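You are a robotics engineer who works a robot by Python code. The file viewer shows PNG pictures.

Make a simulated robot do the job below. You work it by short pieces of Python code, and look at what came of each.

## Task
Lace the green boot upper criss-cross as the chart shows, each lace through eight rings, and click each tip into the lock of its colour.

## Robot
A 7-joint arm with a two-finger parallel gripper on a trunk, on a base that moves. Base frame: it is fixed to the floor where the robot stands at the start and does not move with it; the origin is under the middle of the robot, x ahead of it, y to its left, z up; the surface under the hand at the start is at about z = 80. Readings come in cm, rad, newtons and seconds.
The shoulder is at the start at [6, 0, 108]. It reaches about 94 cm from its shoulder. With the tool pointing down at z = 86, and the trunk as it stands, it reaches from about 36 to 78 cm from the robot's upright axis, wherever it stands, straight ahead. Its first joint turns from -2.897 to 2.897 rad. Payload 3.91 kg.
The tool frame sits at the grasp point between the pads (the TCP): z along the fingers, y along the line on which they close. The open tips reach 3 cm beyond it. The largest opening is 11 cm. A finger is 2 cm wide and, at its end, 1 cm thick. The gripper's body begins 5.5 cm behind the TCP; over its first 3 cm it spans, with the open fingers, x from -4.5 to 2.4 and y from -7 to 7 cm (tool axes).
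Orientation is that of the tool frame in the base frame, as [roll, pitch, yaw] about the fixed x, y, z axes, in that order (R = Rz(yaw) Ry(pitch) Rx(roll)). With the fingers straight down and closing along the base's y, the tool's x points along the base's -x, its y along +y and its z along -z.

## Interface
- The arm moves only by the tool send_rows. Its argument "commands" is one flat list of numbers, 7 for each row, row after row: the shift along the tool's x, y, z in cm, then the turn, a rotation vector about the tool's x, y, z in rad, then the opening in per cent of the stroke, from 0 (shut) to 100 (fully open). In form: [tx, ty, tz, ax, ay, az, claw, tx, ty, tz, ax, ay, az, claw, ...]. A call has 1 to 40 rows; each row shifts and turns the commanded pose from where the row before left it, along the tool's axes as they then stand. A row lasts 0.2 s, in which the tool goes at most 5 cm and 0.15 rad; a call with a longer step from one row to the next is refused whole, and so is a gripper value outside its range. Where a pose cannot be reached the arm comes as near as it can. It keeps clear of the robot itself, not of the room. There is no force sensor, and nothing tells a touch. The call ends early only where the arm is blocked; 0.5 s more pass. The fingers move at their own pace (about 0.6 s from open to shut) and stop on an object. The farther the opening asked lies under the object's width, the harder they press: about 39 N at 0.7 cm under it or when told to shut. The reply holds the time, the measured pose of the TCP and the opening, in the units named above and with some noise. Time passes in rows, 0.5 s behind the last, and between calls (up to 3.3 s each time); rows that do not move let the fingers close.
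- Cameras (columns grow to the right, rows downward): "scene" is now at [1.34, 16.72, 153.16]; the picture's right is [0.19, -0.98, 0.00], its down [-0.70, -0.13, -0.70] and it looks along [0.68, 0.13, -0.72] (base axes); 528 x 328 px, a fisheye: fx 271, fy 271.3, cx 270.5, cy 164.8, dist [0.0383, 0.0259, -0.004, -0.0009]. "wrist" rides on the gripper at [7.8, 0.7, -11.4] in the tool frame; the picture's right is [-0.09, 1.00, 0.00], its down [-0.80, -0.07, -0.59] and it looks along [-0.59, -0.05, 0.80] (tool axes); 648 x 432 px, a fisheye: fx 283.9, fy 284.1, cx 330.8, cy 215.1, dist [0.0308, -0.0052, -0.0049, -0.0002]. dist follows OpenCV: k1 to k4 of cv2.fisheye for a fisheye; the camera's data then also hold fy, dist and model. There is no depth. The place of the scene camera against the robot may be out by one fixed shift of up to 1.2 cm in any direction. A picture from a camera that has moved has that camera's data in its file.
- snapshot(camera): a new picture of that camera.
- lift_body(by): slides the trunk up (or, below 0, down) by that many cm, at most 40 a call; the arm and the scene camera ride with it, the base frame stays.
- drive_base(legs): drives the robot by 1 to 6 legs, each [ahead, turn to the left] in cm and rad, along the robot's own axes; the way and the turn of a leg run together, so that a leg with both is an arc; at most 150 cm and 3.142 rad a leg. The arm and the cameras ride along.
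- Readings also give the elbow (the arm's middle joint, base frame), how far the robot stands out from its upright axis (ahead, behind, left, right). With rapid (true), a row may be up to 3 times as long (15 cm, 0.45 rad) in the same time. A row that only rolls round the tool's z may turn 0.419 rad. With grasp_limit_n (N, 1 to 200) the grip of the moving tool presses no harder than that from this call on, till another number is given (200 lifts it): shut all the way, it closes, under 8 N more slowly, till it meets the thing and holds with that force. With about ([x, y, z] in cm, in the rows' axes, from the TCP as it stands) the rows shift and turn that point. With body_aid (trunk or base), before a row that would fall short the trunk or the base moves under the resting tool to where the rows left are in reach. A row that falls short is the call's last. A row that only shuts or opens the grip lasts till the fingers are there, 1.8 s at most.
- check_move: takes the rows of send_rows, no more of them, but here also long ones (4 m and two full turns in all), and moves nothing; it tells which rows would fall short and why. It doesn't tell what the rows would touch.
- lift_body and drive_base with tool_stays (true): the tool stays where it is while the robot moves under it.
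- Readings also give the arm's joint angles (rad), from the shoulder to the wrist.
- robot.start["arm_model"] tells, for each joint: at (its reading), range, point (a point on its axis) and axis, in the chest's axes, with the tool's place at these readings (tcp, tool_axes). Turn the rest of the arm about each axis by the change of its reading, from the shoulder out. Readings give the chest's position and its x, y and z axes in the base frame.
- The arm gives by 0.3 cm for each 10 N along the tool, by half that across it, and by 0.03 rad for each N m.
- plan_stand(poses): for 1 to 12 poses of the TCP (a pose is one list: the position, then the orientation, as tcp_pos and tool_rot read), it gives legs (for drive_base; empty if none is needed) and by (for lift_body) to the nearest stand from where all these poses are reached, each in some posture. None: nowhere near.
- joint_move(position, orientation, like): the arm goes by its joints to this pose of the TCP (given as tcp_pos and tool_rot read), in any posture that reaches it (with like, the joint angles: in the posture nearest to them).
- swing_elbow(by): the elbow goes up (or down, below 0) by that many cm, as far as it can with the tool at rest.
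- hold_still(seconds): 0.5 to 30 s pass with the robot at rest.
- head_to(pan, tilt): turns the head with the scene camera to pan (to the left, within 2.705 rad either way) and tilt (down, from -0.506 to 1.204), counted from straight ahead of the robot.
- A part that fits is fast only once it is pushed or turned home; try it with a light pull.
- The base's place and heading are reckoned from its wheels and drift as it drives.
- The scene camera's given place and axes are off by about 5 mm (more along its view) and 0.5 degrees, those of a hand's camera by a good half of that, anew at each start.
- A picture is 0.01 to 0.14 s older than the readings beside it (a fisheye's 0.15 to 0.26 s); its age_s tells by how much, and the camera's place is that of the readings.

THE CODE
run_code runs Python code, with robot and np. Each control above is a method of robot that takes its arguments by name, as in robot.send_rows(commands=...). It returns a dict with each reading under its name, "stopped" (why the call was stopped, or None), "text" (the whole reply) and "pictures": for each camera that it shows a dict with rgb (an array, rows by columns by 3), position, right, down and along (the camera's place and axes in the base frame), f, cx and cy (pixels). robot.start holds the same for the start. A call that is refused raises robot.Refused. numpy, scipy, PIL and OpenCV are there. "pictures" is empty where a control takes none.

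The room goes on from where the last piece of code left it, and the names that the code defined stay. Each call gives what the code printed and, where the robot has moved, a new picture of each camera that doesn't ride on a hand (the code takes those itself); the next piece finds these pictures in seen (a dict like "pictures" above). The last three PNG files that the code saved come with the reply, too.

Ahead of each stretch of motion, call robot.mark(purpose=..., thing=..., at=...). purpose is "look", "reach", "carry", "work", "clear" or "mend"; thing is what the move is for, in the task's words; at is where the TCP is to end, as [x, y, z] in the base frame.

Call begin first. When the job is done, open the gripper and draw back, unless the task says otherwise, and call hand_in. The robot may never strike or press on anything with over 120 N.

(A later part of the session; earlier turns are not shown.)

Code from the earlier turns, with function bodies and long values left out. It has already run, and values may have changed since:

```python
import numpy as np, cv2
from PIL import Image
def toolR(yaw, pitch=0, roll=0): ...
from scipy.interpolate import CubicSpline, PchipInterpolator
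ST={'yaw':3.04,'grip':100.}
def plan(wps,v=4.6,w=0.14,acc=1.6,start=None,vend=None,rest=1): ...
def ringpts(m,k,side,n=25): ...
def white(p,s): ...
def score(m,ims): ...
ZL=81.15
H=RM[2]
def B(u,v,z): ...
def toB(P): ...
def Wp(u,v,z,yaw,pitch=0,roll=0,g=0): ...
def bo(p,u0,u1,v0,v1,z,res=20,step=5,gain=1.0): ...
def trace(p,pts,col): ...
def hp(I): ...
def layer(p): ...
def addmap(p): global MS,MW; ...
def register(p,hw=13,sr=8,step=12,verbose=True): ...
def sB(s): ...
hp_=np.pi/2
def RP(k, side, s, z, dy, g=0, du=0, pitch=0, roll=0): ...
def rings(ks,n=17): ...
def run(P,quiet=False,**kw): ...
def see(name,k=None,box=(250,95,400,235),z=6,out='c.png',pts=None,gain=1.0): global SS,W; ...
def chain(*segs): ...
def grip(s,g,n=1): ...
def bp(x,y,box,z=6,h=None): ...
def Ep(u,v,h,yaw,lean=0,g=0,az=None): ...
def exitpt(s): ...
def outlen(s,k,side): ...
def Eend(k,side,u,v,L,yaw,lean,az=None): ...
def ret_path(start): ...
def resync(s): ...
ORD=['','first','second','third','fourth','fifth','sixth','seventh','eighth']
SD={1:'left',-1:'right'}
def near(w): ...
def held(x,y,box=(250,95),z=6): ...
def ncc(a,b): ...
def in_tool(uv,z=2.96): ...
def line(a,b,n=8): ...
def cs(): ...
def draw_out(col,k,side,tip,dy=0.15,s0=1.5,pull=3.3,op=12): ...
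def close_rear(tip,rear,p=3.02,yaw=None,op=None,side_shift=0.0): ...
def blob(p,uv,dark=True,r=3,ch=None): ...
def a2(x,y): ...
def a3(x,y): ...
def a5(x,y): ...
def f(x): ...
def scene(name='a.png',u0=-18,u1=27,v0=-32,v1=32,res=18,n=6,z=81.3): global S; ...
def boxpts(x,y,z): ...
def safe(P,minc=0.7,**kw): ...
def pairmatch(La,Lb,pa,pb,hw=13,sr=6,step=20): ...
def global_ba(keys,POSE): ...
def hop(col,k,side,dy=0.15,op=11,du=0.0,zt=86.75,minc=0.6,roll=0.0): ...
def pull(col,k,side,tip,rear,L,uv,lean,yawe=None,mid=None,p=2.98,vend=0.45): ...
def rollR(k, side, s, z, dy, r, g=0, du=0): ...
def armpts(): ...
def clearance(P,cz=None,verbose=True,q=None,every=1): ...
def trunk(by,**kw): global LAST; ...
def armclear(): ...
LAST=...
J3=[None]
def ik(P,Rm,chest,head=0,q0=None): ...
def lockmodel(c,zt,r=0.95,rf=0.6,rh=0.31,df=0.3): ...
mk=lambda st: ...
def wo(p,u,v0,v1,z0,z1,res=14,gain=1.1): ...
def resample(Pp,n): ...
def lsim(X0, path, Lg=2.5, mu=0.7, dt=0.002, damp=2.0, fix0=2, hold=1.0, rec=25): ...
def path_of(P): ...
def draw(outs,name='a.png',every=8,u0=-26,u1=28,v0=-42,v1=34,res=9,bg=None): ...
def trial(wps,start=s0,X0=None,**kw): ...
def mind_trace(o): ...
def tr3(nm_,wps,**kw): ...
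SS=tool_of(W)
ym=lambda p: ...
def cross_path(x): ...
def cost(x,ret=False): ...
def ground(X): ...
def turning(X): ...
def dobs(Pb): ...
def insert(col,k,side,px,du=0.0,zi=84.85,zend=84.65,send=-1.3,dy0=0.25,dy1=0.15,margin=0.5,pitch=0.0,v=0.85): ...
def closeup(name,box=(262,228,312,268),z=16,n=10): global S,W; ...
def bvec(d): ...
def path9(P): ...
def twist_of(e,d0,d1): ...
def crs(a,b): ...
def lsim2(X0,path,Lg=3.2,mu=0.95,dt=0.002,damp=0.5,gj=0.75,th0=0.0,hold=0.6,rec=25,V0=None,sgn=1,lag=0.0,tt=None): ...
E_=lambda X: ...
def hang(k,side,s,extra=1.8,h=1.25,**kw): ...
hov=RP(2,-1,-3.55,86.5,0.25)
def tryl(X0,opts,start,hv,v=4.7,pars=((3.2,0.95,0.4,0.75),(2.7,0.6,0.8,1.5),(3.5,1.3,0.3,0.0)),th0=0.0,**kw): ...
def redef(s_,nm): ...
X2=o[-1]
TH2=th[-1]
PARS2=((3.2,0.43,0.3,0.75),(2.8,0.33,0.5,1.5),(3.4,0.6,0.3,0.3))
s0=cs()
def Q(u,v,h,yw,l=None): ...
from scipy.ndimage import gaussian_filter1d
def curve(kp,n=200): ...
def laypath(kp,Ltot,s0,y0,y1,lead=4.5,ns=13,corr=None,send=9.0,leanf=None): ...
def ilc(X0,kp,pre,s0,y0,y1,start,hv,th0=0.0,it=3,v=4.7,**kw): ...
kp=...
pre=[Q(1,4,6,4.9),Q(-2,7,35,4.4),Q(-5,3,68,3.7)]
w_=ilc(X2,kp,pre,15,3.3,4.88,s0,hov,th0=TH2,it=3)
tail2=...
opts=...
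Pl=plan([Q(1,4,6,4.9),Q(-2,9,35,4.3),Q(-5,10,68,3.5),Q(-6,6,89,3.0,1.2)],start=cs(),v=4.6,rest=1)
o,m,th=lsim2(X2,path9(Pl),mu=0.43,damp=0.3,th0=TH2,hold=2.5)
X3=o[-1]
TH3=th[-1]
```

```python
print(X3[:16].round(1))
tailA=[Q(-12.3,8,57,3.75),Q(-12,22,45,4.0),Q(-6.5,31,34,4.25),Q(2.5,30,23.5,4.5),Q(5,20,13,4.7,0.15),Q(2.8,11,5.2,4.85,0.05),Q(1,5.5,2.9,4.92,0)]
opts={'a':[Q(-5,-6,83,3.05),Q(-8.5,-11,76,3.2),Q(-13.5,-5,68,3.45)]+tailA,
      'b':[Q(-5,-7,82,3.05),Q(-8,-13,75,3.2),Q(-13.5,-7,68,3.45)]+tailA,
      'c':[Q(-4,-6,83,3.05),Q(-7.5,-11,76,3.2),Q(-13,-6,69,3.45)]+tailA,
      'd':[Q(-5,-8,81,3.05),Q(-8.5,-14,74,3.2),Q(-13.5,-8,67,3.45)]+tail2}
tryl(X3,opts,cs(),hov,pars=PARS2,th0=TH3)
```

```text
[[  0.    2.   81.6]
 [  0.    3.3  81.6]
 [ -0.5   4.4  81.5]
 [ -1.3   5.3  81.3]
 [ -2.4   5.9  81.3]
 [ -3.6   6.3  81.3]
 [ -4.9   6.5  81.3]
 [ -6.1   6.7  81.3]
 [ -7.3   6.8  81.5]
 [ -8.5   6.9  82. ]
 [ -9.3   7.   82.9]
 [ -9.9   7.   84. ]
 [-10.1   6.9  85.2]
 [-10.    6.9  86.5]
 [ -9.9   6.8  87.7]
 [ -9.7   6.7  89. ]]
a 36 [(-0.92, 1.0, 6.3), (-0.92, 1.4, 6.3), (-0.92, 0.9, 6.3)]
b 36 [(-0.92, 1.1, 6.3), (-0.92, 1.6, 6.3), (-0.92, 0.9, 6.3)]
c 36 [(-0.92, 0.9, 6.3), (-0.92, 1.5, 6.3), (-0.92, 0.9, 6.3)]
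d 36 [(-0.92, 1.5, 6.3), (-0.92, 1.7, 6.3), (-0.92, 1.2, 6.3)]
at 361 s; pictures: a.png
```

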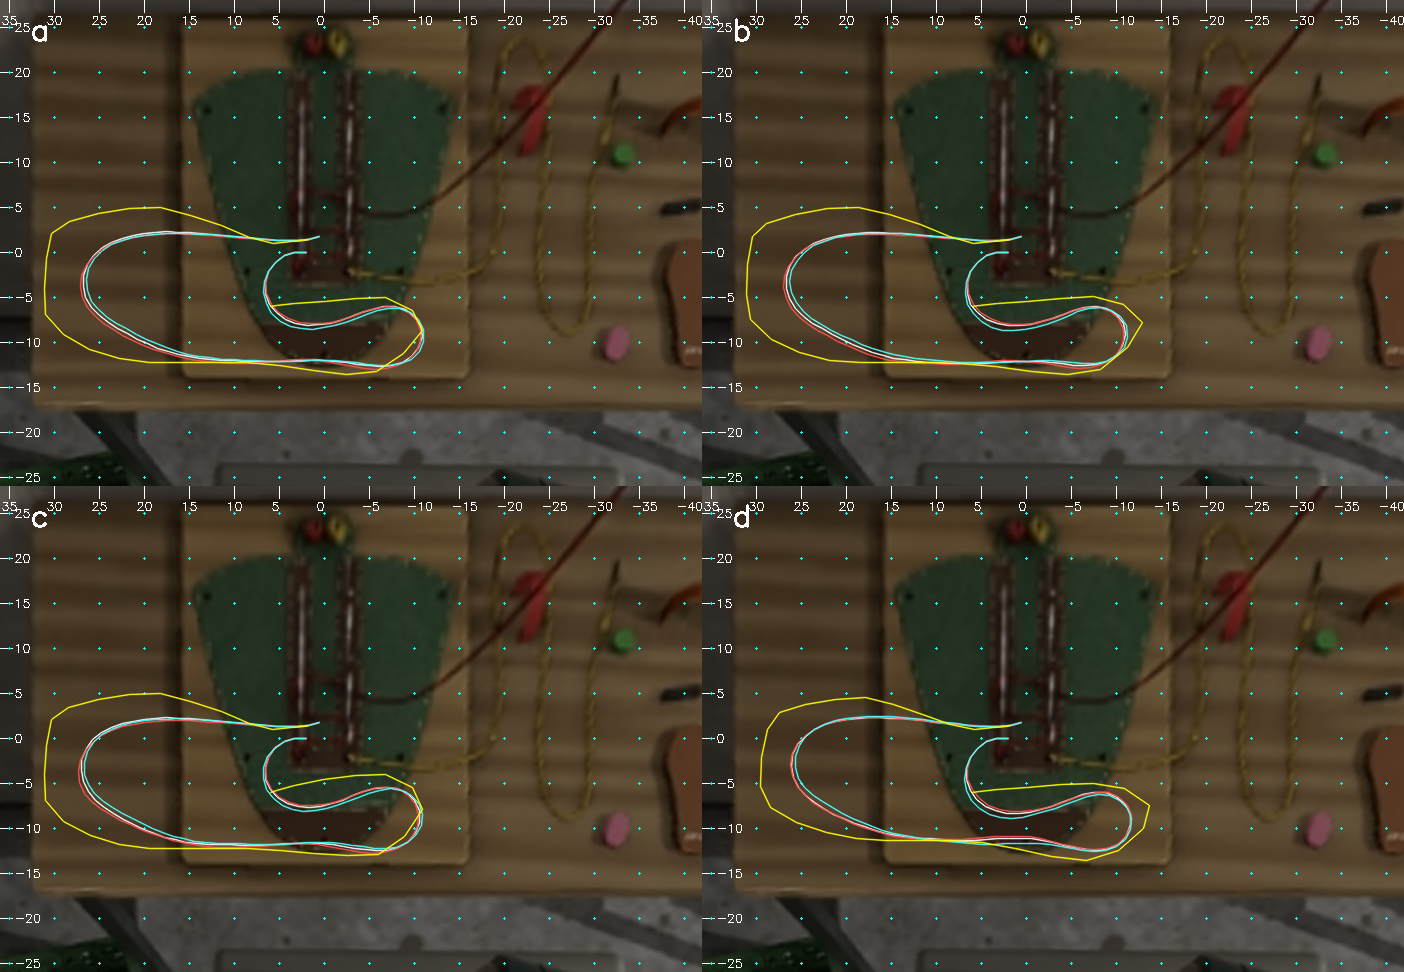

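```python
w_=[Q(-5,-6,83,3.05),Q(-9,-10.5,76,3.2),Q(-14,-4,68,3.45),Q(-13,9,57,3.75)]+tailA[1:]
P=plan(w_+[hov],start=cs(),v=4.7,rest=2,vend=0.8); print(len(P))
robot.mark(purpose='mend',thing='lay the yellow loop on the table and bring the tip to the second right ring',at=list(hov[:3]))
if safe(P,1.0):
    ST['yaw']-=2*np.pi; see('y2a',2); scene('a.png',-22,27,-36,34,16)
```

```text
37
every row is in reach
  clearance (2.69, 26, 'hand', 2.69, 'arm', 8.63, 'ikerr', 0.0, [4.5, 20.2, 98.3]) table 34.7
t 370.7 tcp [51.92, 22.91, 86.53] rot [3.141, 0.002, -1.411] w 0.44 q [-0.054, 0.812, 0.291, 2.089, -0.679, 0.332, -0.927] chest z 115.68 stop None
   rows 36 err [-0.11 -0.46  0.03] [ 2 -2 -1]
  reg n 144 shift [-0.   -0.05  0.15] rot [-0.3 -1.  -1.5] px 0.11
  tool [ 1.627  0.515 86.553 -1.32  -0.005  0.     0.   ] w 0.44 vs cmd [ 0.01 -0.32  0.05] [ 1. -5.  0.]
at 371 s; pictures: scene, c.png, a.png
```

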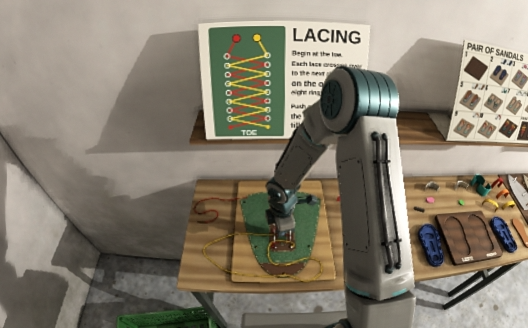

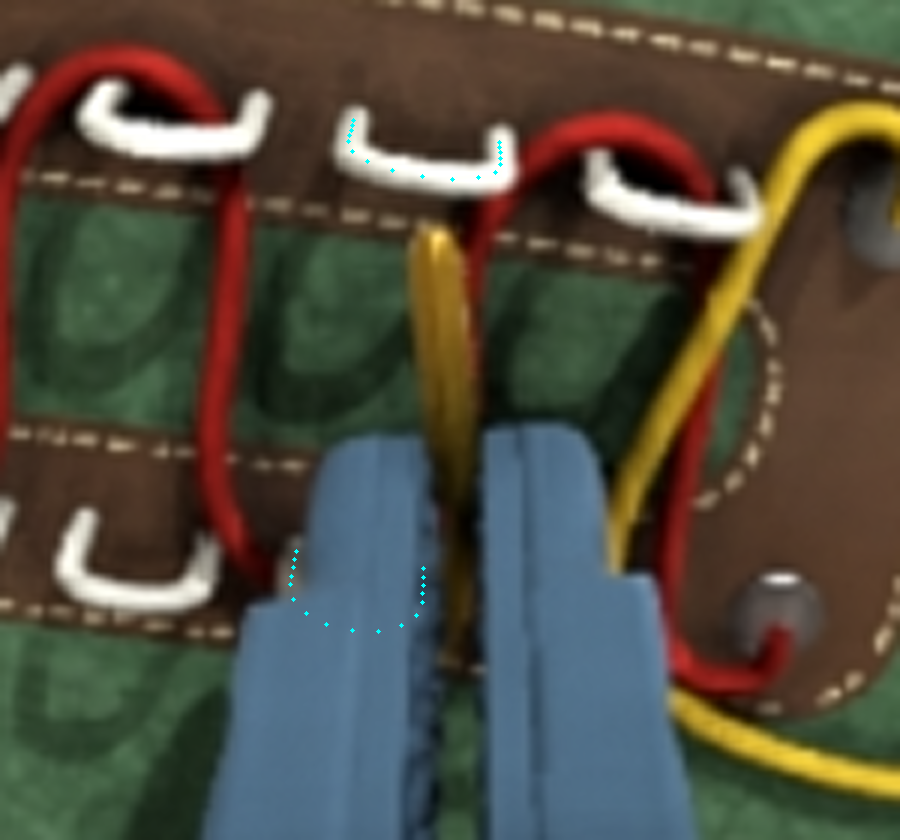

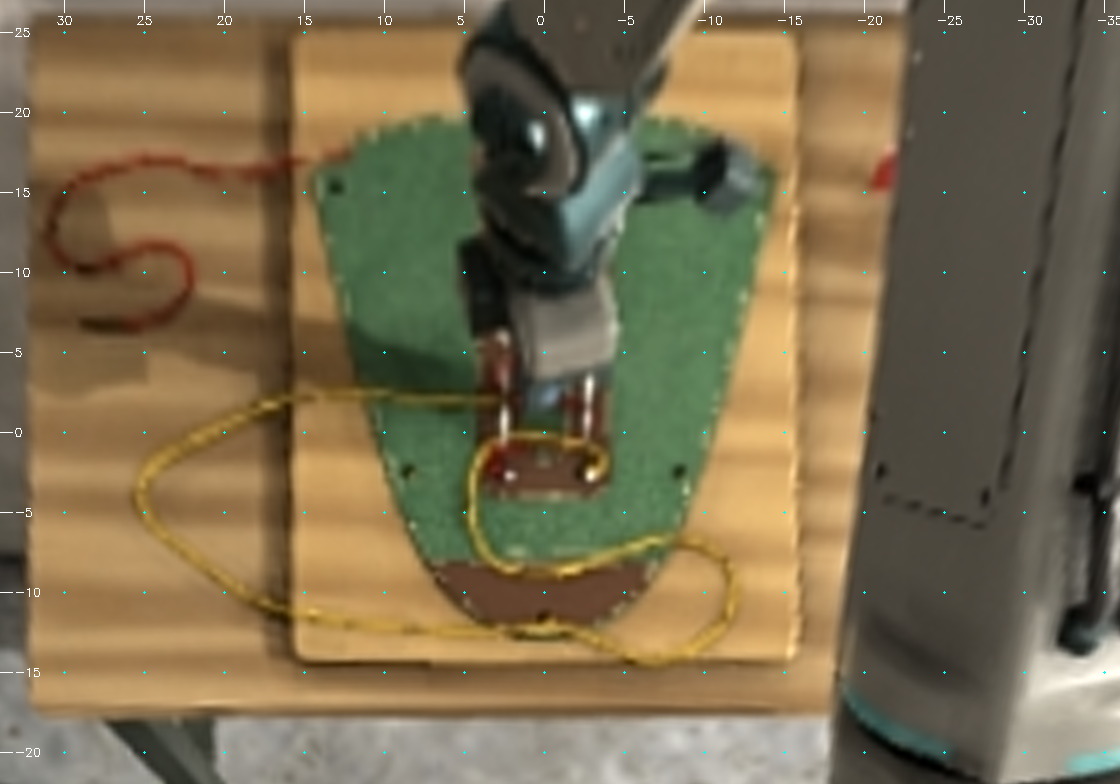

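```python
t=held(432,226); insert('yellow',2,-1,t[0],zi=84.85,zend=84.62); Image.open('c.png').save('b.png')
e=toB(SS[:3]+toolR(*SS[3:6])@[t[0],t[1],2.96]); print('tip end',e)
```

```text
held tip [3.063 0.024 2.96 ]
  clearance (7.72, 5, 'hand', 8.7, 'arm', 7.72, 'ikerr', 0.0, [2.3, -1.3, 84.6]) table 34.7
t 372.2 tcp [52.39, 21.33, 84.62] rot [3.139, -0.004, -1.507] w 0.44 q [-0.054, 0.857, 0.243, 2.065, -0.668, 0.3, -0.878] chest z 115.68 stop None
   rows 7 err [-0.13  0.17 -0.  ] [ 6  4 -3]
  reg n 132 shift [0.06 0.02 0.01] rot [-0.4 -0.6 -1.5] px 0.05
  tool [ 2.243 -1.148 84.654 -1.417  0.003 -0.004  0.   ] w 0.44 vs cmd [-0.06  0.17  0.03] [ 3.  3. -4.]
tip end [ 2.677 -4.189 81.703]
at 372 s; pictures: scene, c.png, b.png
```

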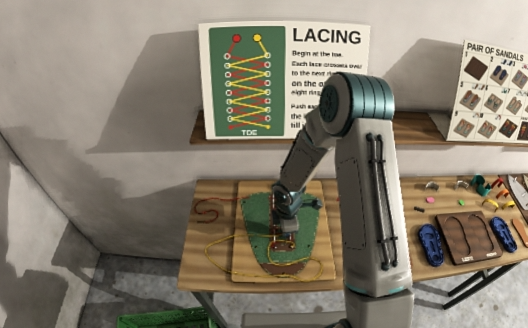

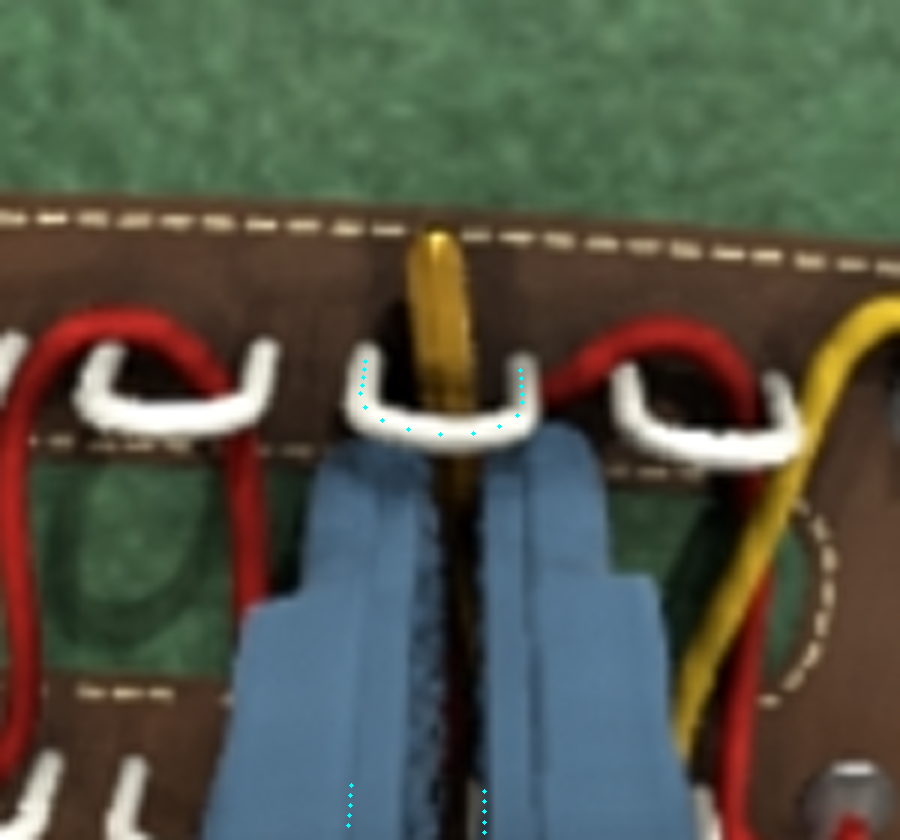

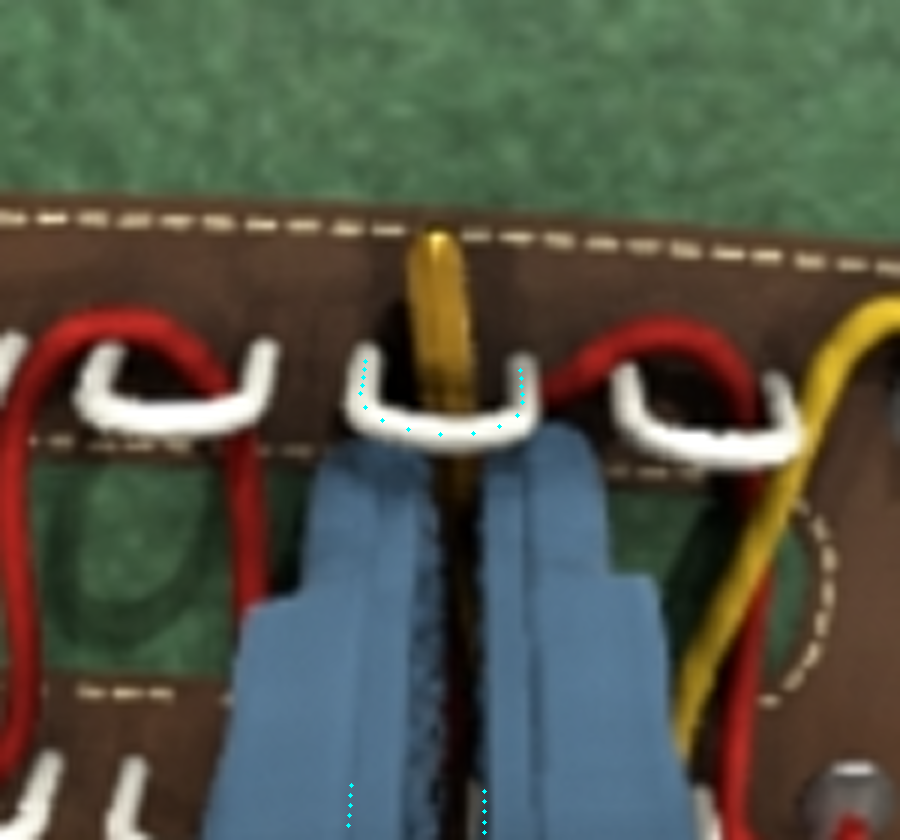

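```python
hop('yellow',2,-1)
```

```text
clearance (7.17, 5, 'hand', 7.47, 'arm', 7.17, 'ikerr', 0.0, [2.7, -4.1, 86.6]) table 34.7
t 374.6 tcp [52.69, 18.24, 86.57] rot [3.137, -0.004, -1.507] w 1.43 q [0.047, 0.812, 0.281, 2.084, -0.663, 0.339, -0.953] chest z 115.68 stop None
   rows 9 err [ 0.01 -0.07  0.02] [ 6  4 -5]
  reg n 150 shift [-0.04  0.08 -0.  ] rot [-0.7 -0.5 -1.1] px 0.07
  tool [ 2.723 -4.109 86.516 -1.417  0.005 -0.005 13.   ] w 1.43 vs cmd [-0.01  0.02 -0.03] [ 3.  5. -5.]
at 375 s; pictures: scene, c.png
```

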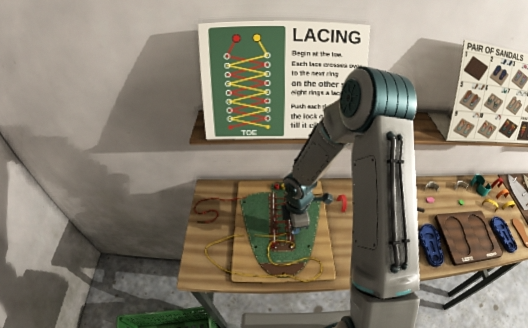

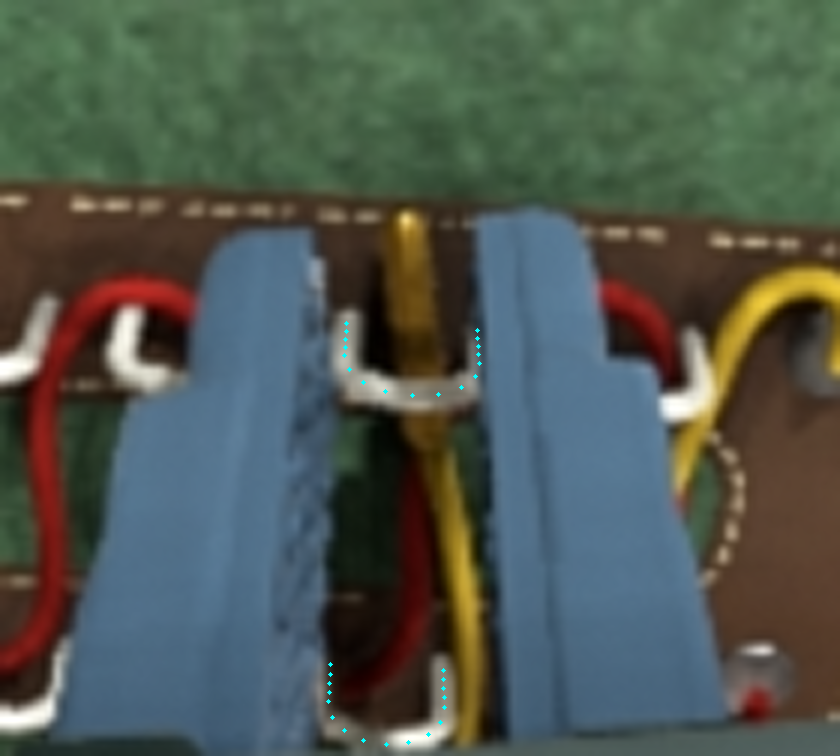

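```python
t=bp(404,210,(260,130)); print(t); draw_out('yellow',2,-1,t,s0=1.6,op=11)
```

```text
[ 2.681 -4.14  81.36 ]
sticks out 1.56 du -0.04 back 3.04
t 378.9 tcp [52.73, 17.77, 84.51] rot [-3.137, 0.004, -1.519] w 1.23 q [0.028, 0.857, 0.241, 2.073, -0.686, 0.281, -0.934] chest z 115.68 stop None
   rows 18 err [ 0.02 -0.04  0.09] [-6 -4  5]
  reg n 132 shift [ 0.04  0.07 -0.03] rot [-0.  -1.8 -0.7] px 0.06
  tool [ 2.881 -4.552 84.498 -1.426 -0.005  0.006 11.   ] w 1.23 vs cmd [0.07 0.08 0.08] [-6. -5.  6.]
at 379 s; pictures: scene, c.png
```

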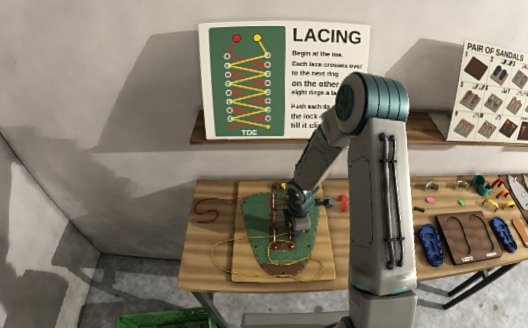

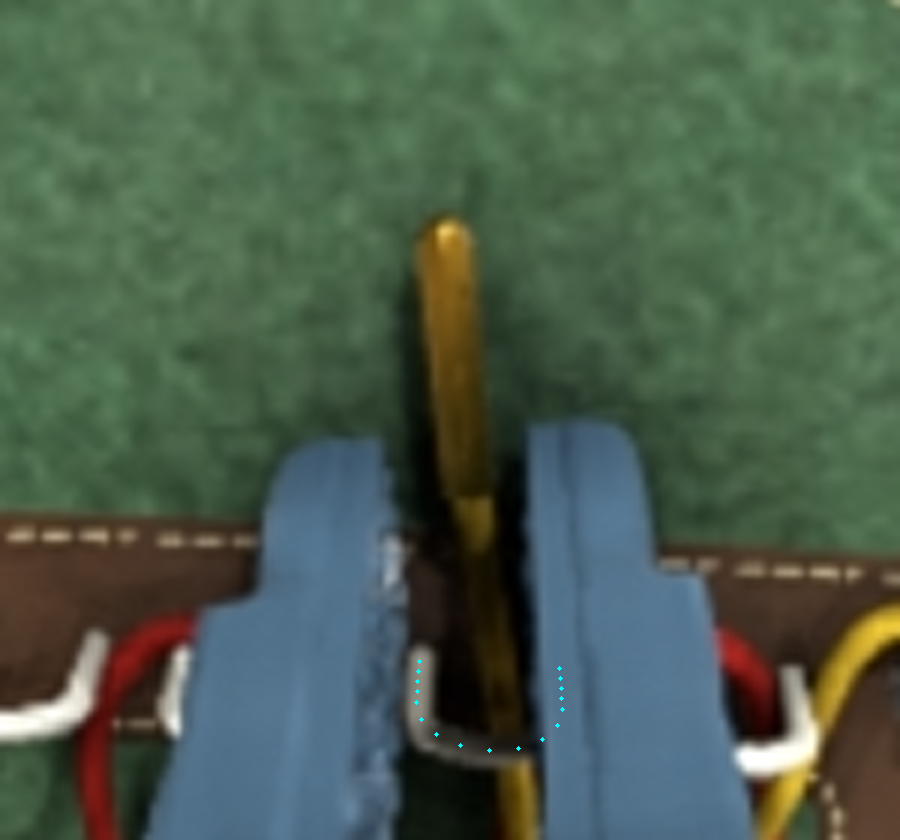

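```python
tip=bp(446,216,(250,95)); rear=bp(472,497,(250,95)); print(tip,rear,np.linalg.norm(tip-rear))
E=Eend(2,-1,-7,-12,88.3,-1.7,1.1); print(sB(E))
X1=hang(2,-1,E,extra=1.2); print(np.linalg.norm(np.diff(X1,axis=0),axis=1).sum(),X1[:10].round(1))
hov=RP(3,1,-3.55,86.5,0.25); hov[3]-=2*np.pi
tR=[Q(-13,-22,45,-3.2),Q(-7,-31,34,-3.6),Q(3.5,-30,23.5,-4.0),Q(6.5,-20,13,-4.4,0.2),Q(5.2,-11,5.2,-4.75,0.05),Q(3.6,-5.5,2.9,-4.92,0)]
opts={'a':[Q(-7,-2,80,-2.0),Q(-10,3,72,-2.25),Q(-14,-2,65,-2.5),Q(-13.5,-12,56,-2.85)]+tR,
      'b':[Q(-6,-2,80,-2.0),Q(-8,5,73,-2.25),Q(-13.5,1,66,-2.5),Q(-13.5,-11,56,-2.85)]+tR,
      'c':[Q(-8,-4,79,-2.0),Q(-11,0,71,-2.25),Q(-14.5,-5,64,-2.5),Q(-14,-14,54,-2.85)]+tR,
      'd':[Q(-5,-1,81,-2.0),Q(-7,7,74,-2.25),Q(-13,4,67,-2.5),Q(-13,-10,56,-2.85)]+tR}
tryl(X1,opts,E,hov,pars=PARS2,th0=2*np.pi-2)
```

```text
[ 3.193 -7.613 81.36 ] [ 2.796 -4.7   81.36 ] 2.9396121152364043
[ -9.701 -12.902 170.879  -1.638  -0.101   1.097   0.   ]
92.40048548806993 [[ 2.5 -2.  81.6]
 [ 2.5 -3.3 81.6]
 [ 2.2 -4.2 82.3]
 [ 1.8 -4.9 83.3]
 [ 1.5 -5.3 84.4]
 [ 1.1 -5.7 85.6]
 [ 0.8 -6.  86.7]
 [ 0.5 -6.2 87.9]
 [ 0.2 -6.4 89.1]
 [-0.1 -6.6 90.3]]
a 36 [(0.92, 2.2, -6.6), (0.92, 1.2, -6.5), (0.92, 2.9, -6.7)]
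b 36 [(0.92, 2.6, -6.6), (0.92, 1.8, -6.5), (0.92, 2.9, -6.6)]
c 35 [(0.92, 4.3, -5.4), (0.92, 4.4, -5.3), (0.92, 2.2, -6.7)]
d 37 [(0.92, 2.8, -6.3), (0.92, 2.5, -6.3), (0.92, 3.5, -6.4)]
at 379 s; pictures: a.png
```

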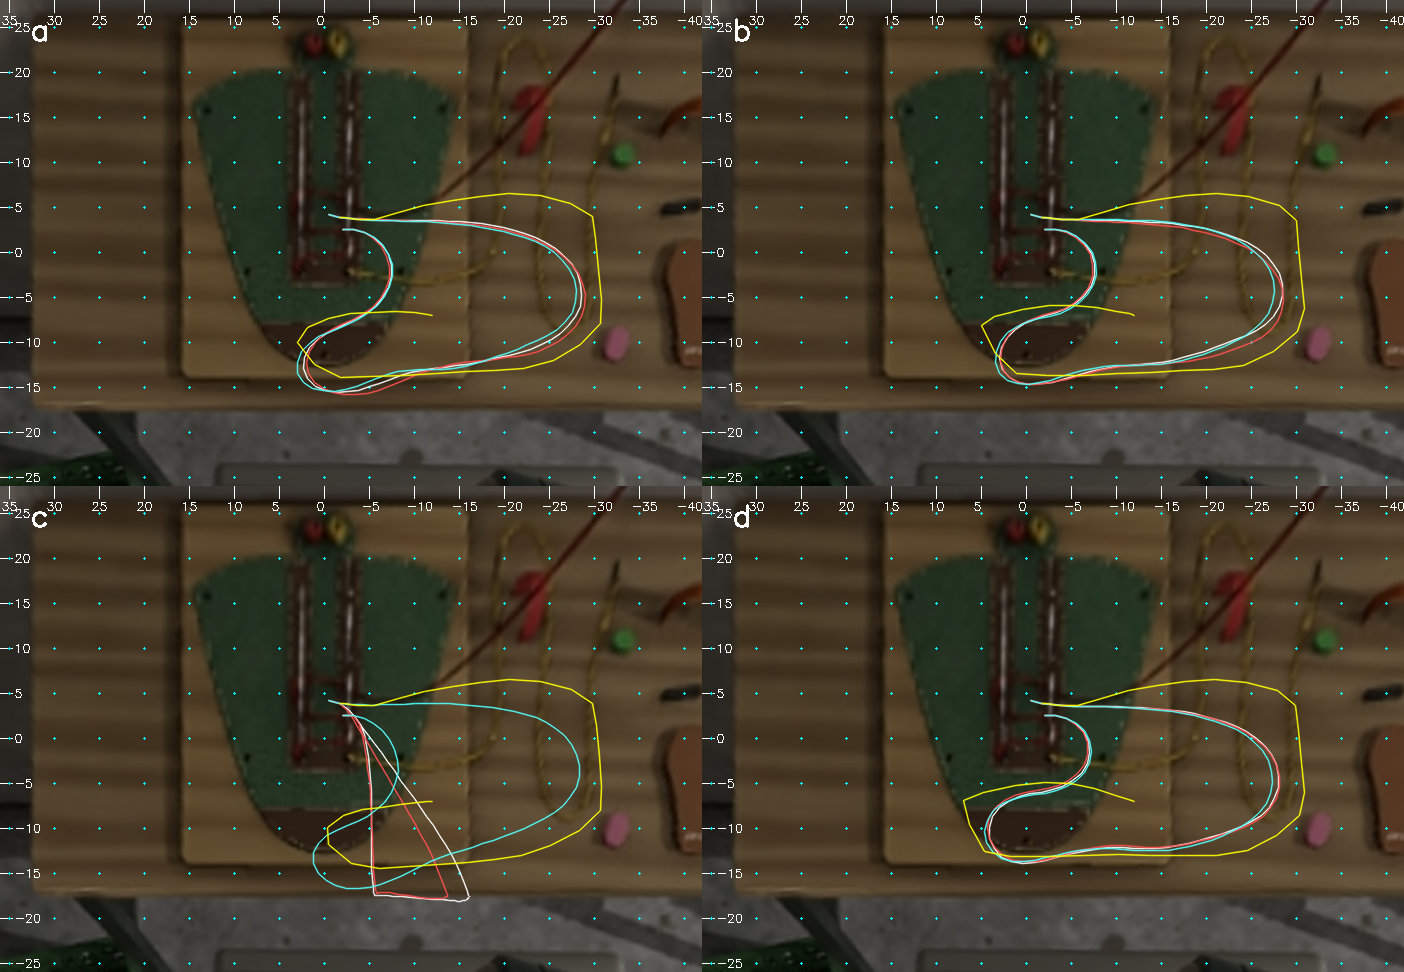

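```python
def pull2(col,k,side,tip,rear,L,uv,lean,yawe,mid,p=2.98,slow=18,vs=2.6):
    y0=near(Wp(0,0,0,side*(hp_-0.15)))[3]-H; E=Eend(k,side,uv[0],uv[1],L,yawe,lean)
    robot.mark(purpose='work',thing=f'pull the {col} lace through the {ORD[k]} {SD[side]} ring',at=list(E[:3]))
    A=close_rear(tip,rear,p=p); C=plan(mid+[E],start=A[-1],rest=2,vend=0.3)
    return chain(A,C)
y0=-1.42
P=pull2('yellow',2,-1,tip,rear,88.3,(-7,-12),1.1,-1.7,[Ep(3,-8,1.8,y0),Ep(0.5,-13,15,y0-0.05),Ep(-3.5,-14,50,-1.58,0.45)]); print(len(P))
if safe(P): closeup('y2e',(255,215,315,265),14)
```

```text
grip at [ 2.791 -4.66  84.31  -1.435  0.    -0.    11.   ]
37
every row is in reach
  clearance (5.32, 11, 'hand', 5.32, 'arm', 11.09, 'ikerr', 0.0, [0.3, -14.0, 100.8]) table 34.7
t 387.1 tcp [39.53, 11.04, 170.77] rot [-2.04, 0.092, -1.725] w 0.45 q [0.197, -0.38, 0.044, 1.148, 0.154, 1.276, -1.567] chest z 115.68 stop None
   rows 36 err [ 0.04  0.32 -0.11] [5 9 4]
at 388 s; pictures: scene, a.png, b.png
```

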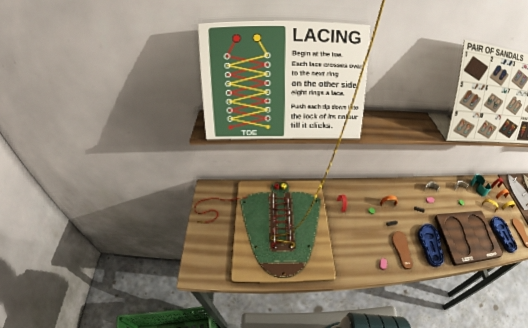

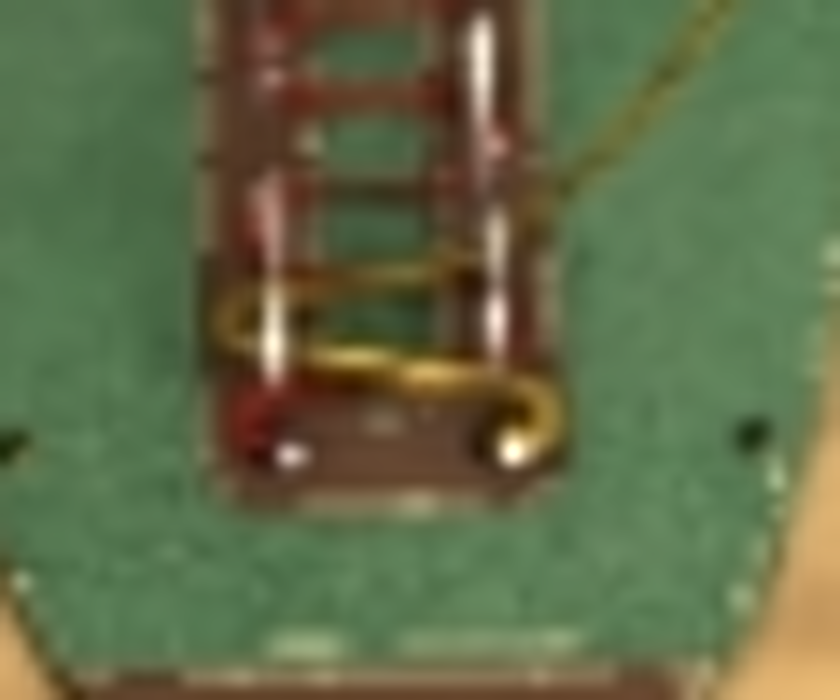

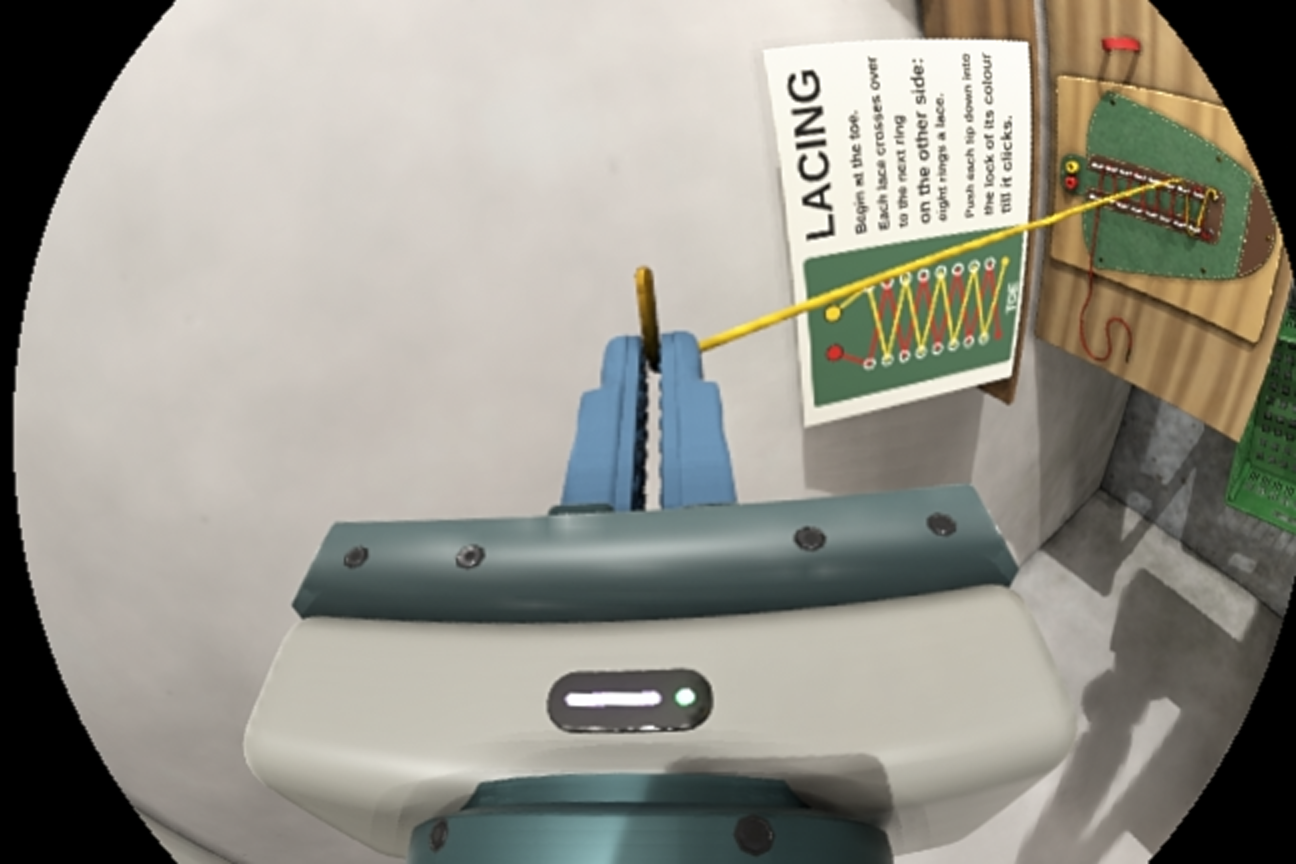

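```python
P=plan(opts['d']+[hov],start=cs(),v=4.7,rest=2,vend=0.8); print(len(P))
robot.mark(purpose='carry',thing='yellow lace tip to the third left ring',at=list(hov[:3]))
if safe(P,1.0):
    ST['yaw']+=2*np.pi; see('y3a',3); scene('a.png',-22,27,-36,34,16)
```

```text
38
every row is in reach
  clearance (1.28, 26, 'hand', 1.28, 'arm', 10.16, 'ikerr', 0.0, [5.2, -23.6, 100.7]) table 34.7
t 397.6 tcp [54.27, 21.34, 86.4] rot [3.14, 0.004, 1.231] w 0.45 q [-0.819, 0.972, -0.693, 2.018, 1.148, 0.614, 1.117] chest z 115.68 stop None
   rows 37 err [-0.1  -0.13 -0.1 ] [ 2 -4 -2]
  reg n 121 shift [ 0.    0.3  -0.01] rot [-0.5 -1.3  0.9] px 0.1
  tool [ 4.109 -0.546 86.391  1.322 -0.005 -0.001  0.   ] w 0.45 vs cmd [-0.01  0.29 -0.11] [ 1. -5. -1.]
at 398 s; pictures: scene, c.png, a.png
```

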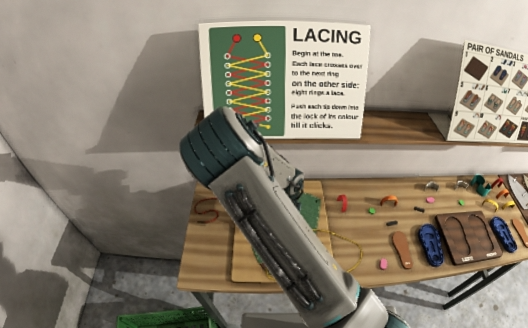

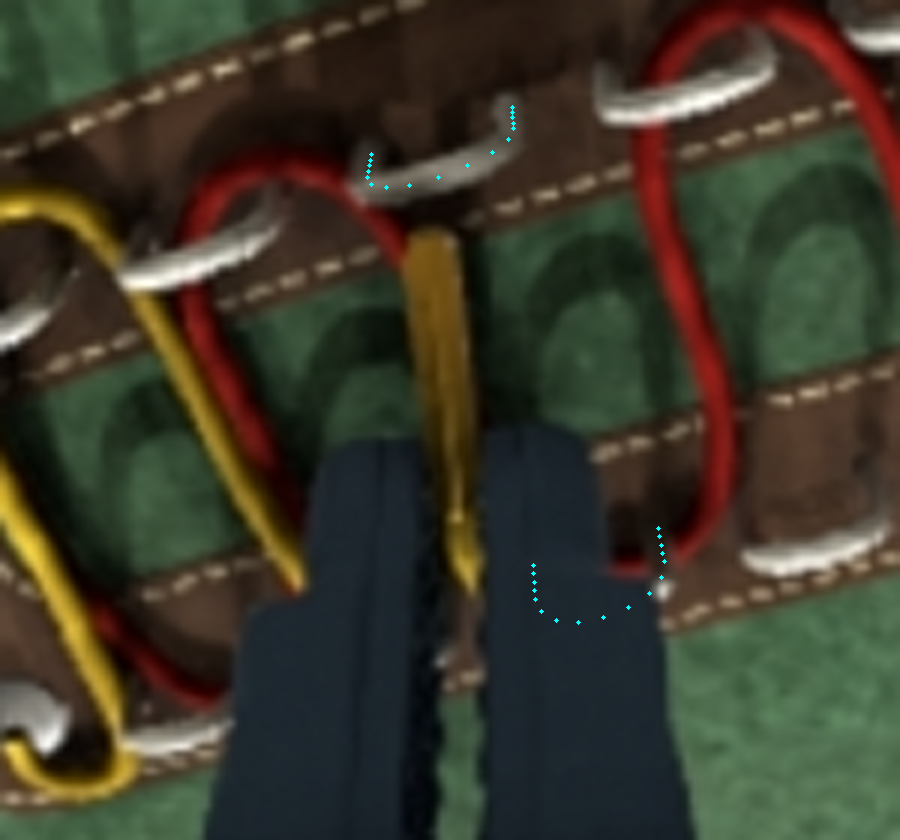

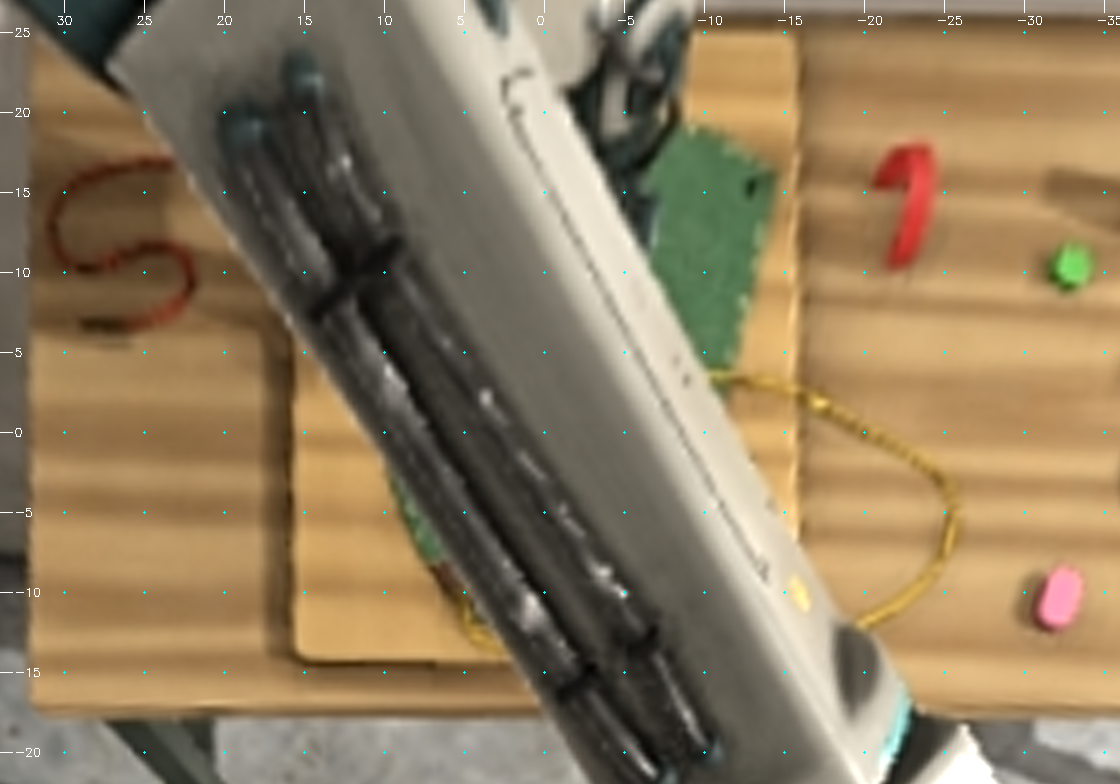

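```python
J3[0]=LAST['joint angles'][2]; armclear()
t=held(431,228); insert('yellow',3,1,t[0],zi=84.85,zend=84.62); Image.open('c.png').save('b.png')
e=toB(SS[:3]+toolR(*SS[3:6])@[t[0],t[1],2.96]); print('tip end',e); J3[0]=LAST['joint angles'][2]
```

```text
elbow [-14.4  10.7 134.7] upper arm to table 34.8 wrist [  4.1  -0.7 107. ]
held tip [3.044 0.013 2.96 ]
  clearance (6.27, 0, 'hand', 6.27, 'arm', 6.27, 'ikerr', 0.0, [4.1, -0.5, 86.4]) table 34.7
t 399.0 tcp [55.21, 23.21, 84.65] rot [-3.139, -0.002, 1.328] w 0.45 q [-0.82, 1.012, -0.661, 1.97, 1.161, 0.609, 1.052] chest z 115.63 stop None
   rows 7 err [-0.04 -0.34  0.03] [-1  2  3]
  reg n 82 shift [0.08 0.29 0.15] rot [ 0.5 -0.1 -0.6] px 0.15
  tool [ 4.645  1.185 84.709  1.421  0.003  0.003  0.   ] w 0.45 vs cmd [-0.16 -0.13  0.09] [-0.  3.  3.]
tip end [ 5.106  4.204 81.758]
at 399 s; pictures: scene, c.png, b.png
```

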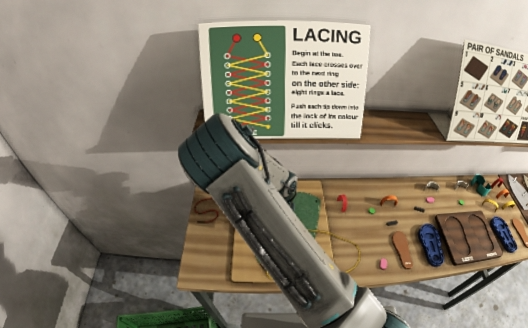

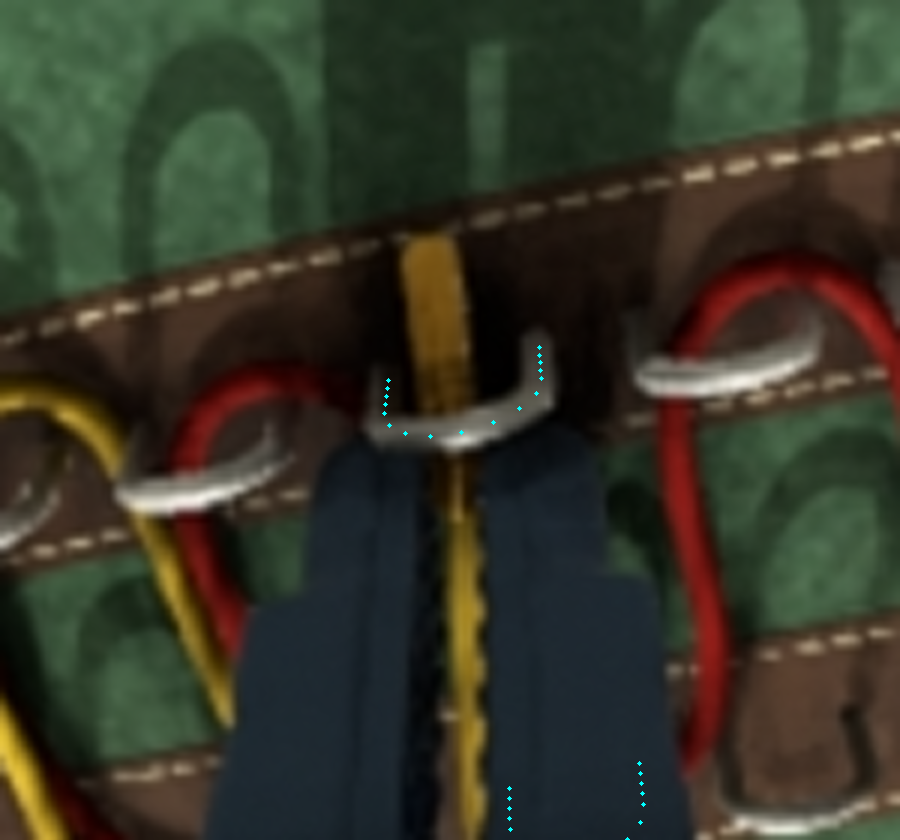

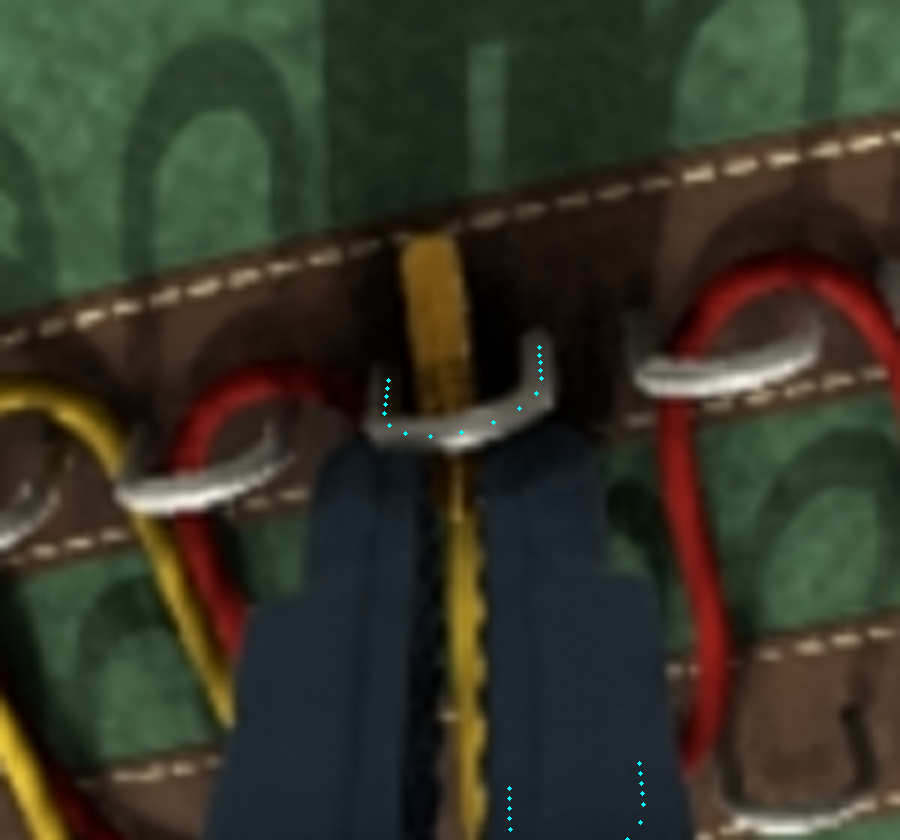

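```python
hop('yellow',3,1)
```

```text
clearance (5.21, 7, 'hand', 5.21, 'arm', 5.21, 'ikerr', 0.0, [5.2, 4.1, 86.6]) table 34.7
t 401.3 tcp [55.91, 26.01, 86.66] rot [-3.141, -0.002, 1.328] w 1.45 q [-0.892, 0.993, -0.698, 1.939, 1.096, 0.654, 1.175] chest z 115.63 stop None
   rows 9 err [-0.02 -0.3   0.11] [-1  2  1]
  reg n 109 shift [-0.01  0.13  0.05] rot [ 0.8 -0.8 -0.5] px 0.13
  tool [ 5.119  3.983 86.627  1.42   0.002  0.002 13.   ] w 1.45 vs cmd [-0.11 -0.15  0.08] [-0.  2.  2.]
at 401 s; pictures: scene, c.png
```

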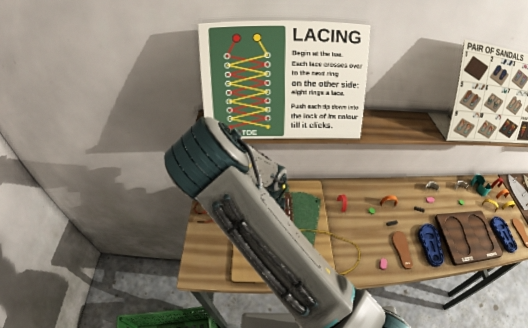

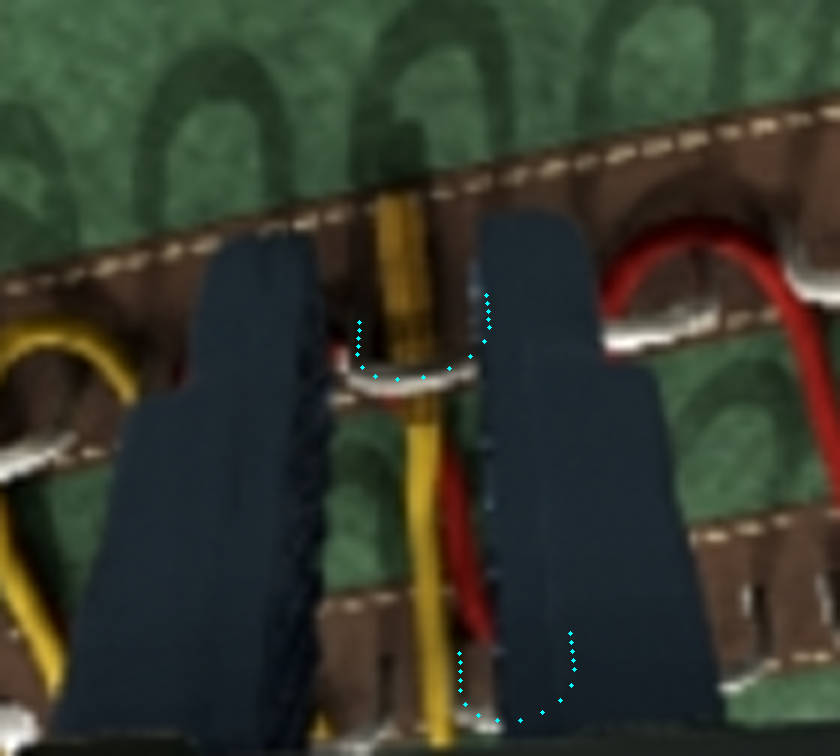

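```python
t=bp(398,194,(260,130)); print(t); draw_out('yellow',3,1,t,s0=1.55,op=11)
```

```text
[ 5.095  4.142 81.36 ]
sticks out 1.56 du -0.1 back 2.99
t 405.7 tcp [56.07, 26.6, 84.5] rot [3.137, -0.001, 1.327] w 1.22 q [-0.881, 1.037, -0.665, 1.916, 1.14, 0.621, 1.157] chest z 115.69 stop None
   rows 18 err [ 0.03 -0.15  0.08] [-2  1 -5]
  reg n 93 shift [-0.02  0.12 -0.02] rot [ 0.9 -0.3 -0.5] px 0.14
  tool [ 5.286  4.52  84.478  1.42   0.004 -0.005 11.   ] w 1.22 vs cmd [-0.01 -0.06  0.06] [-1.  4. -5.]
at 406 s; pictures: scene, c.png
```

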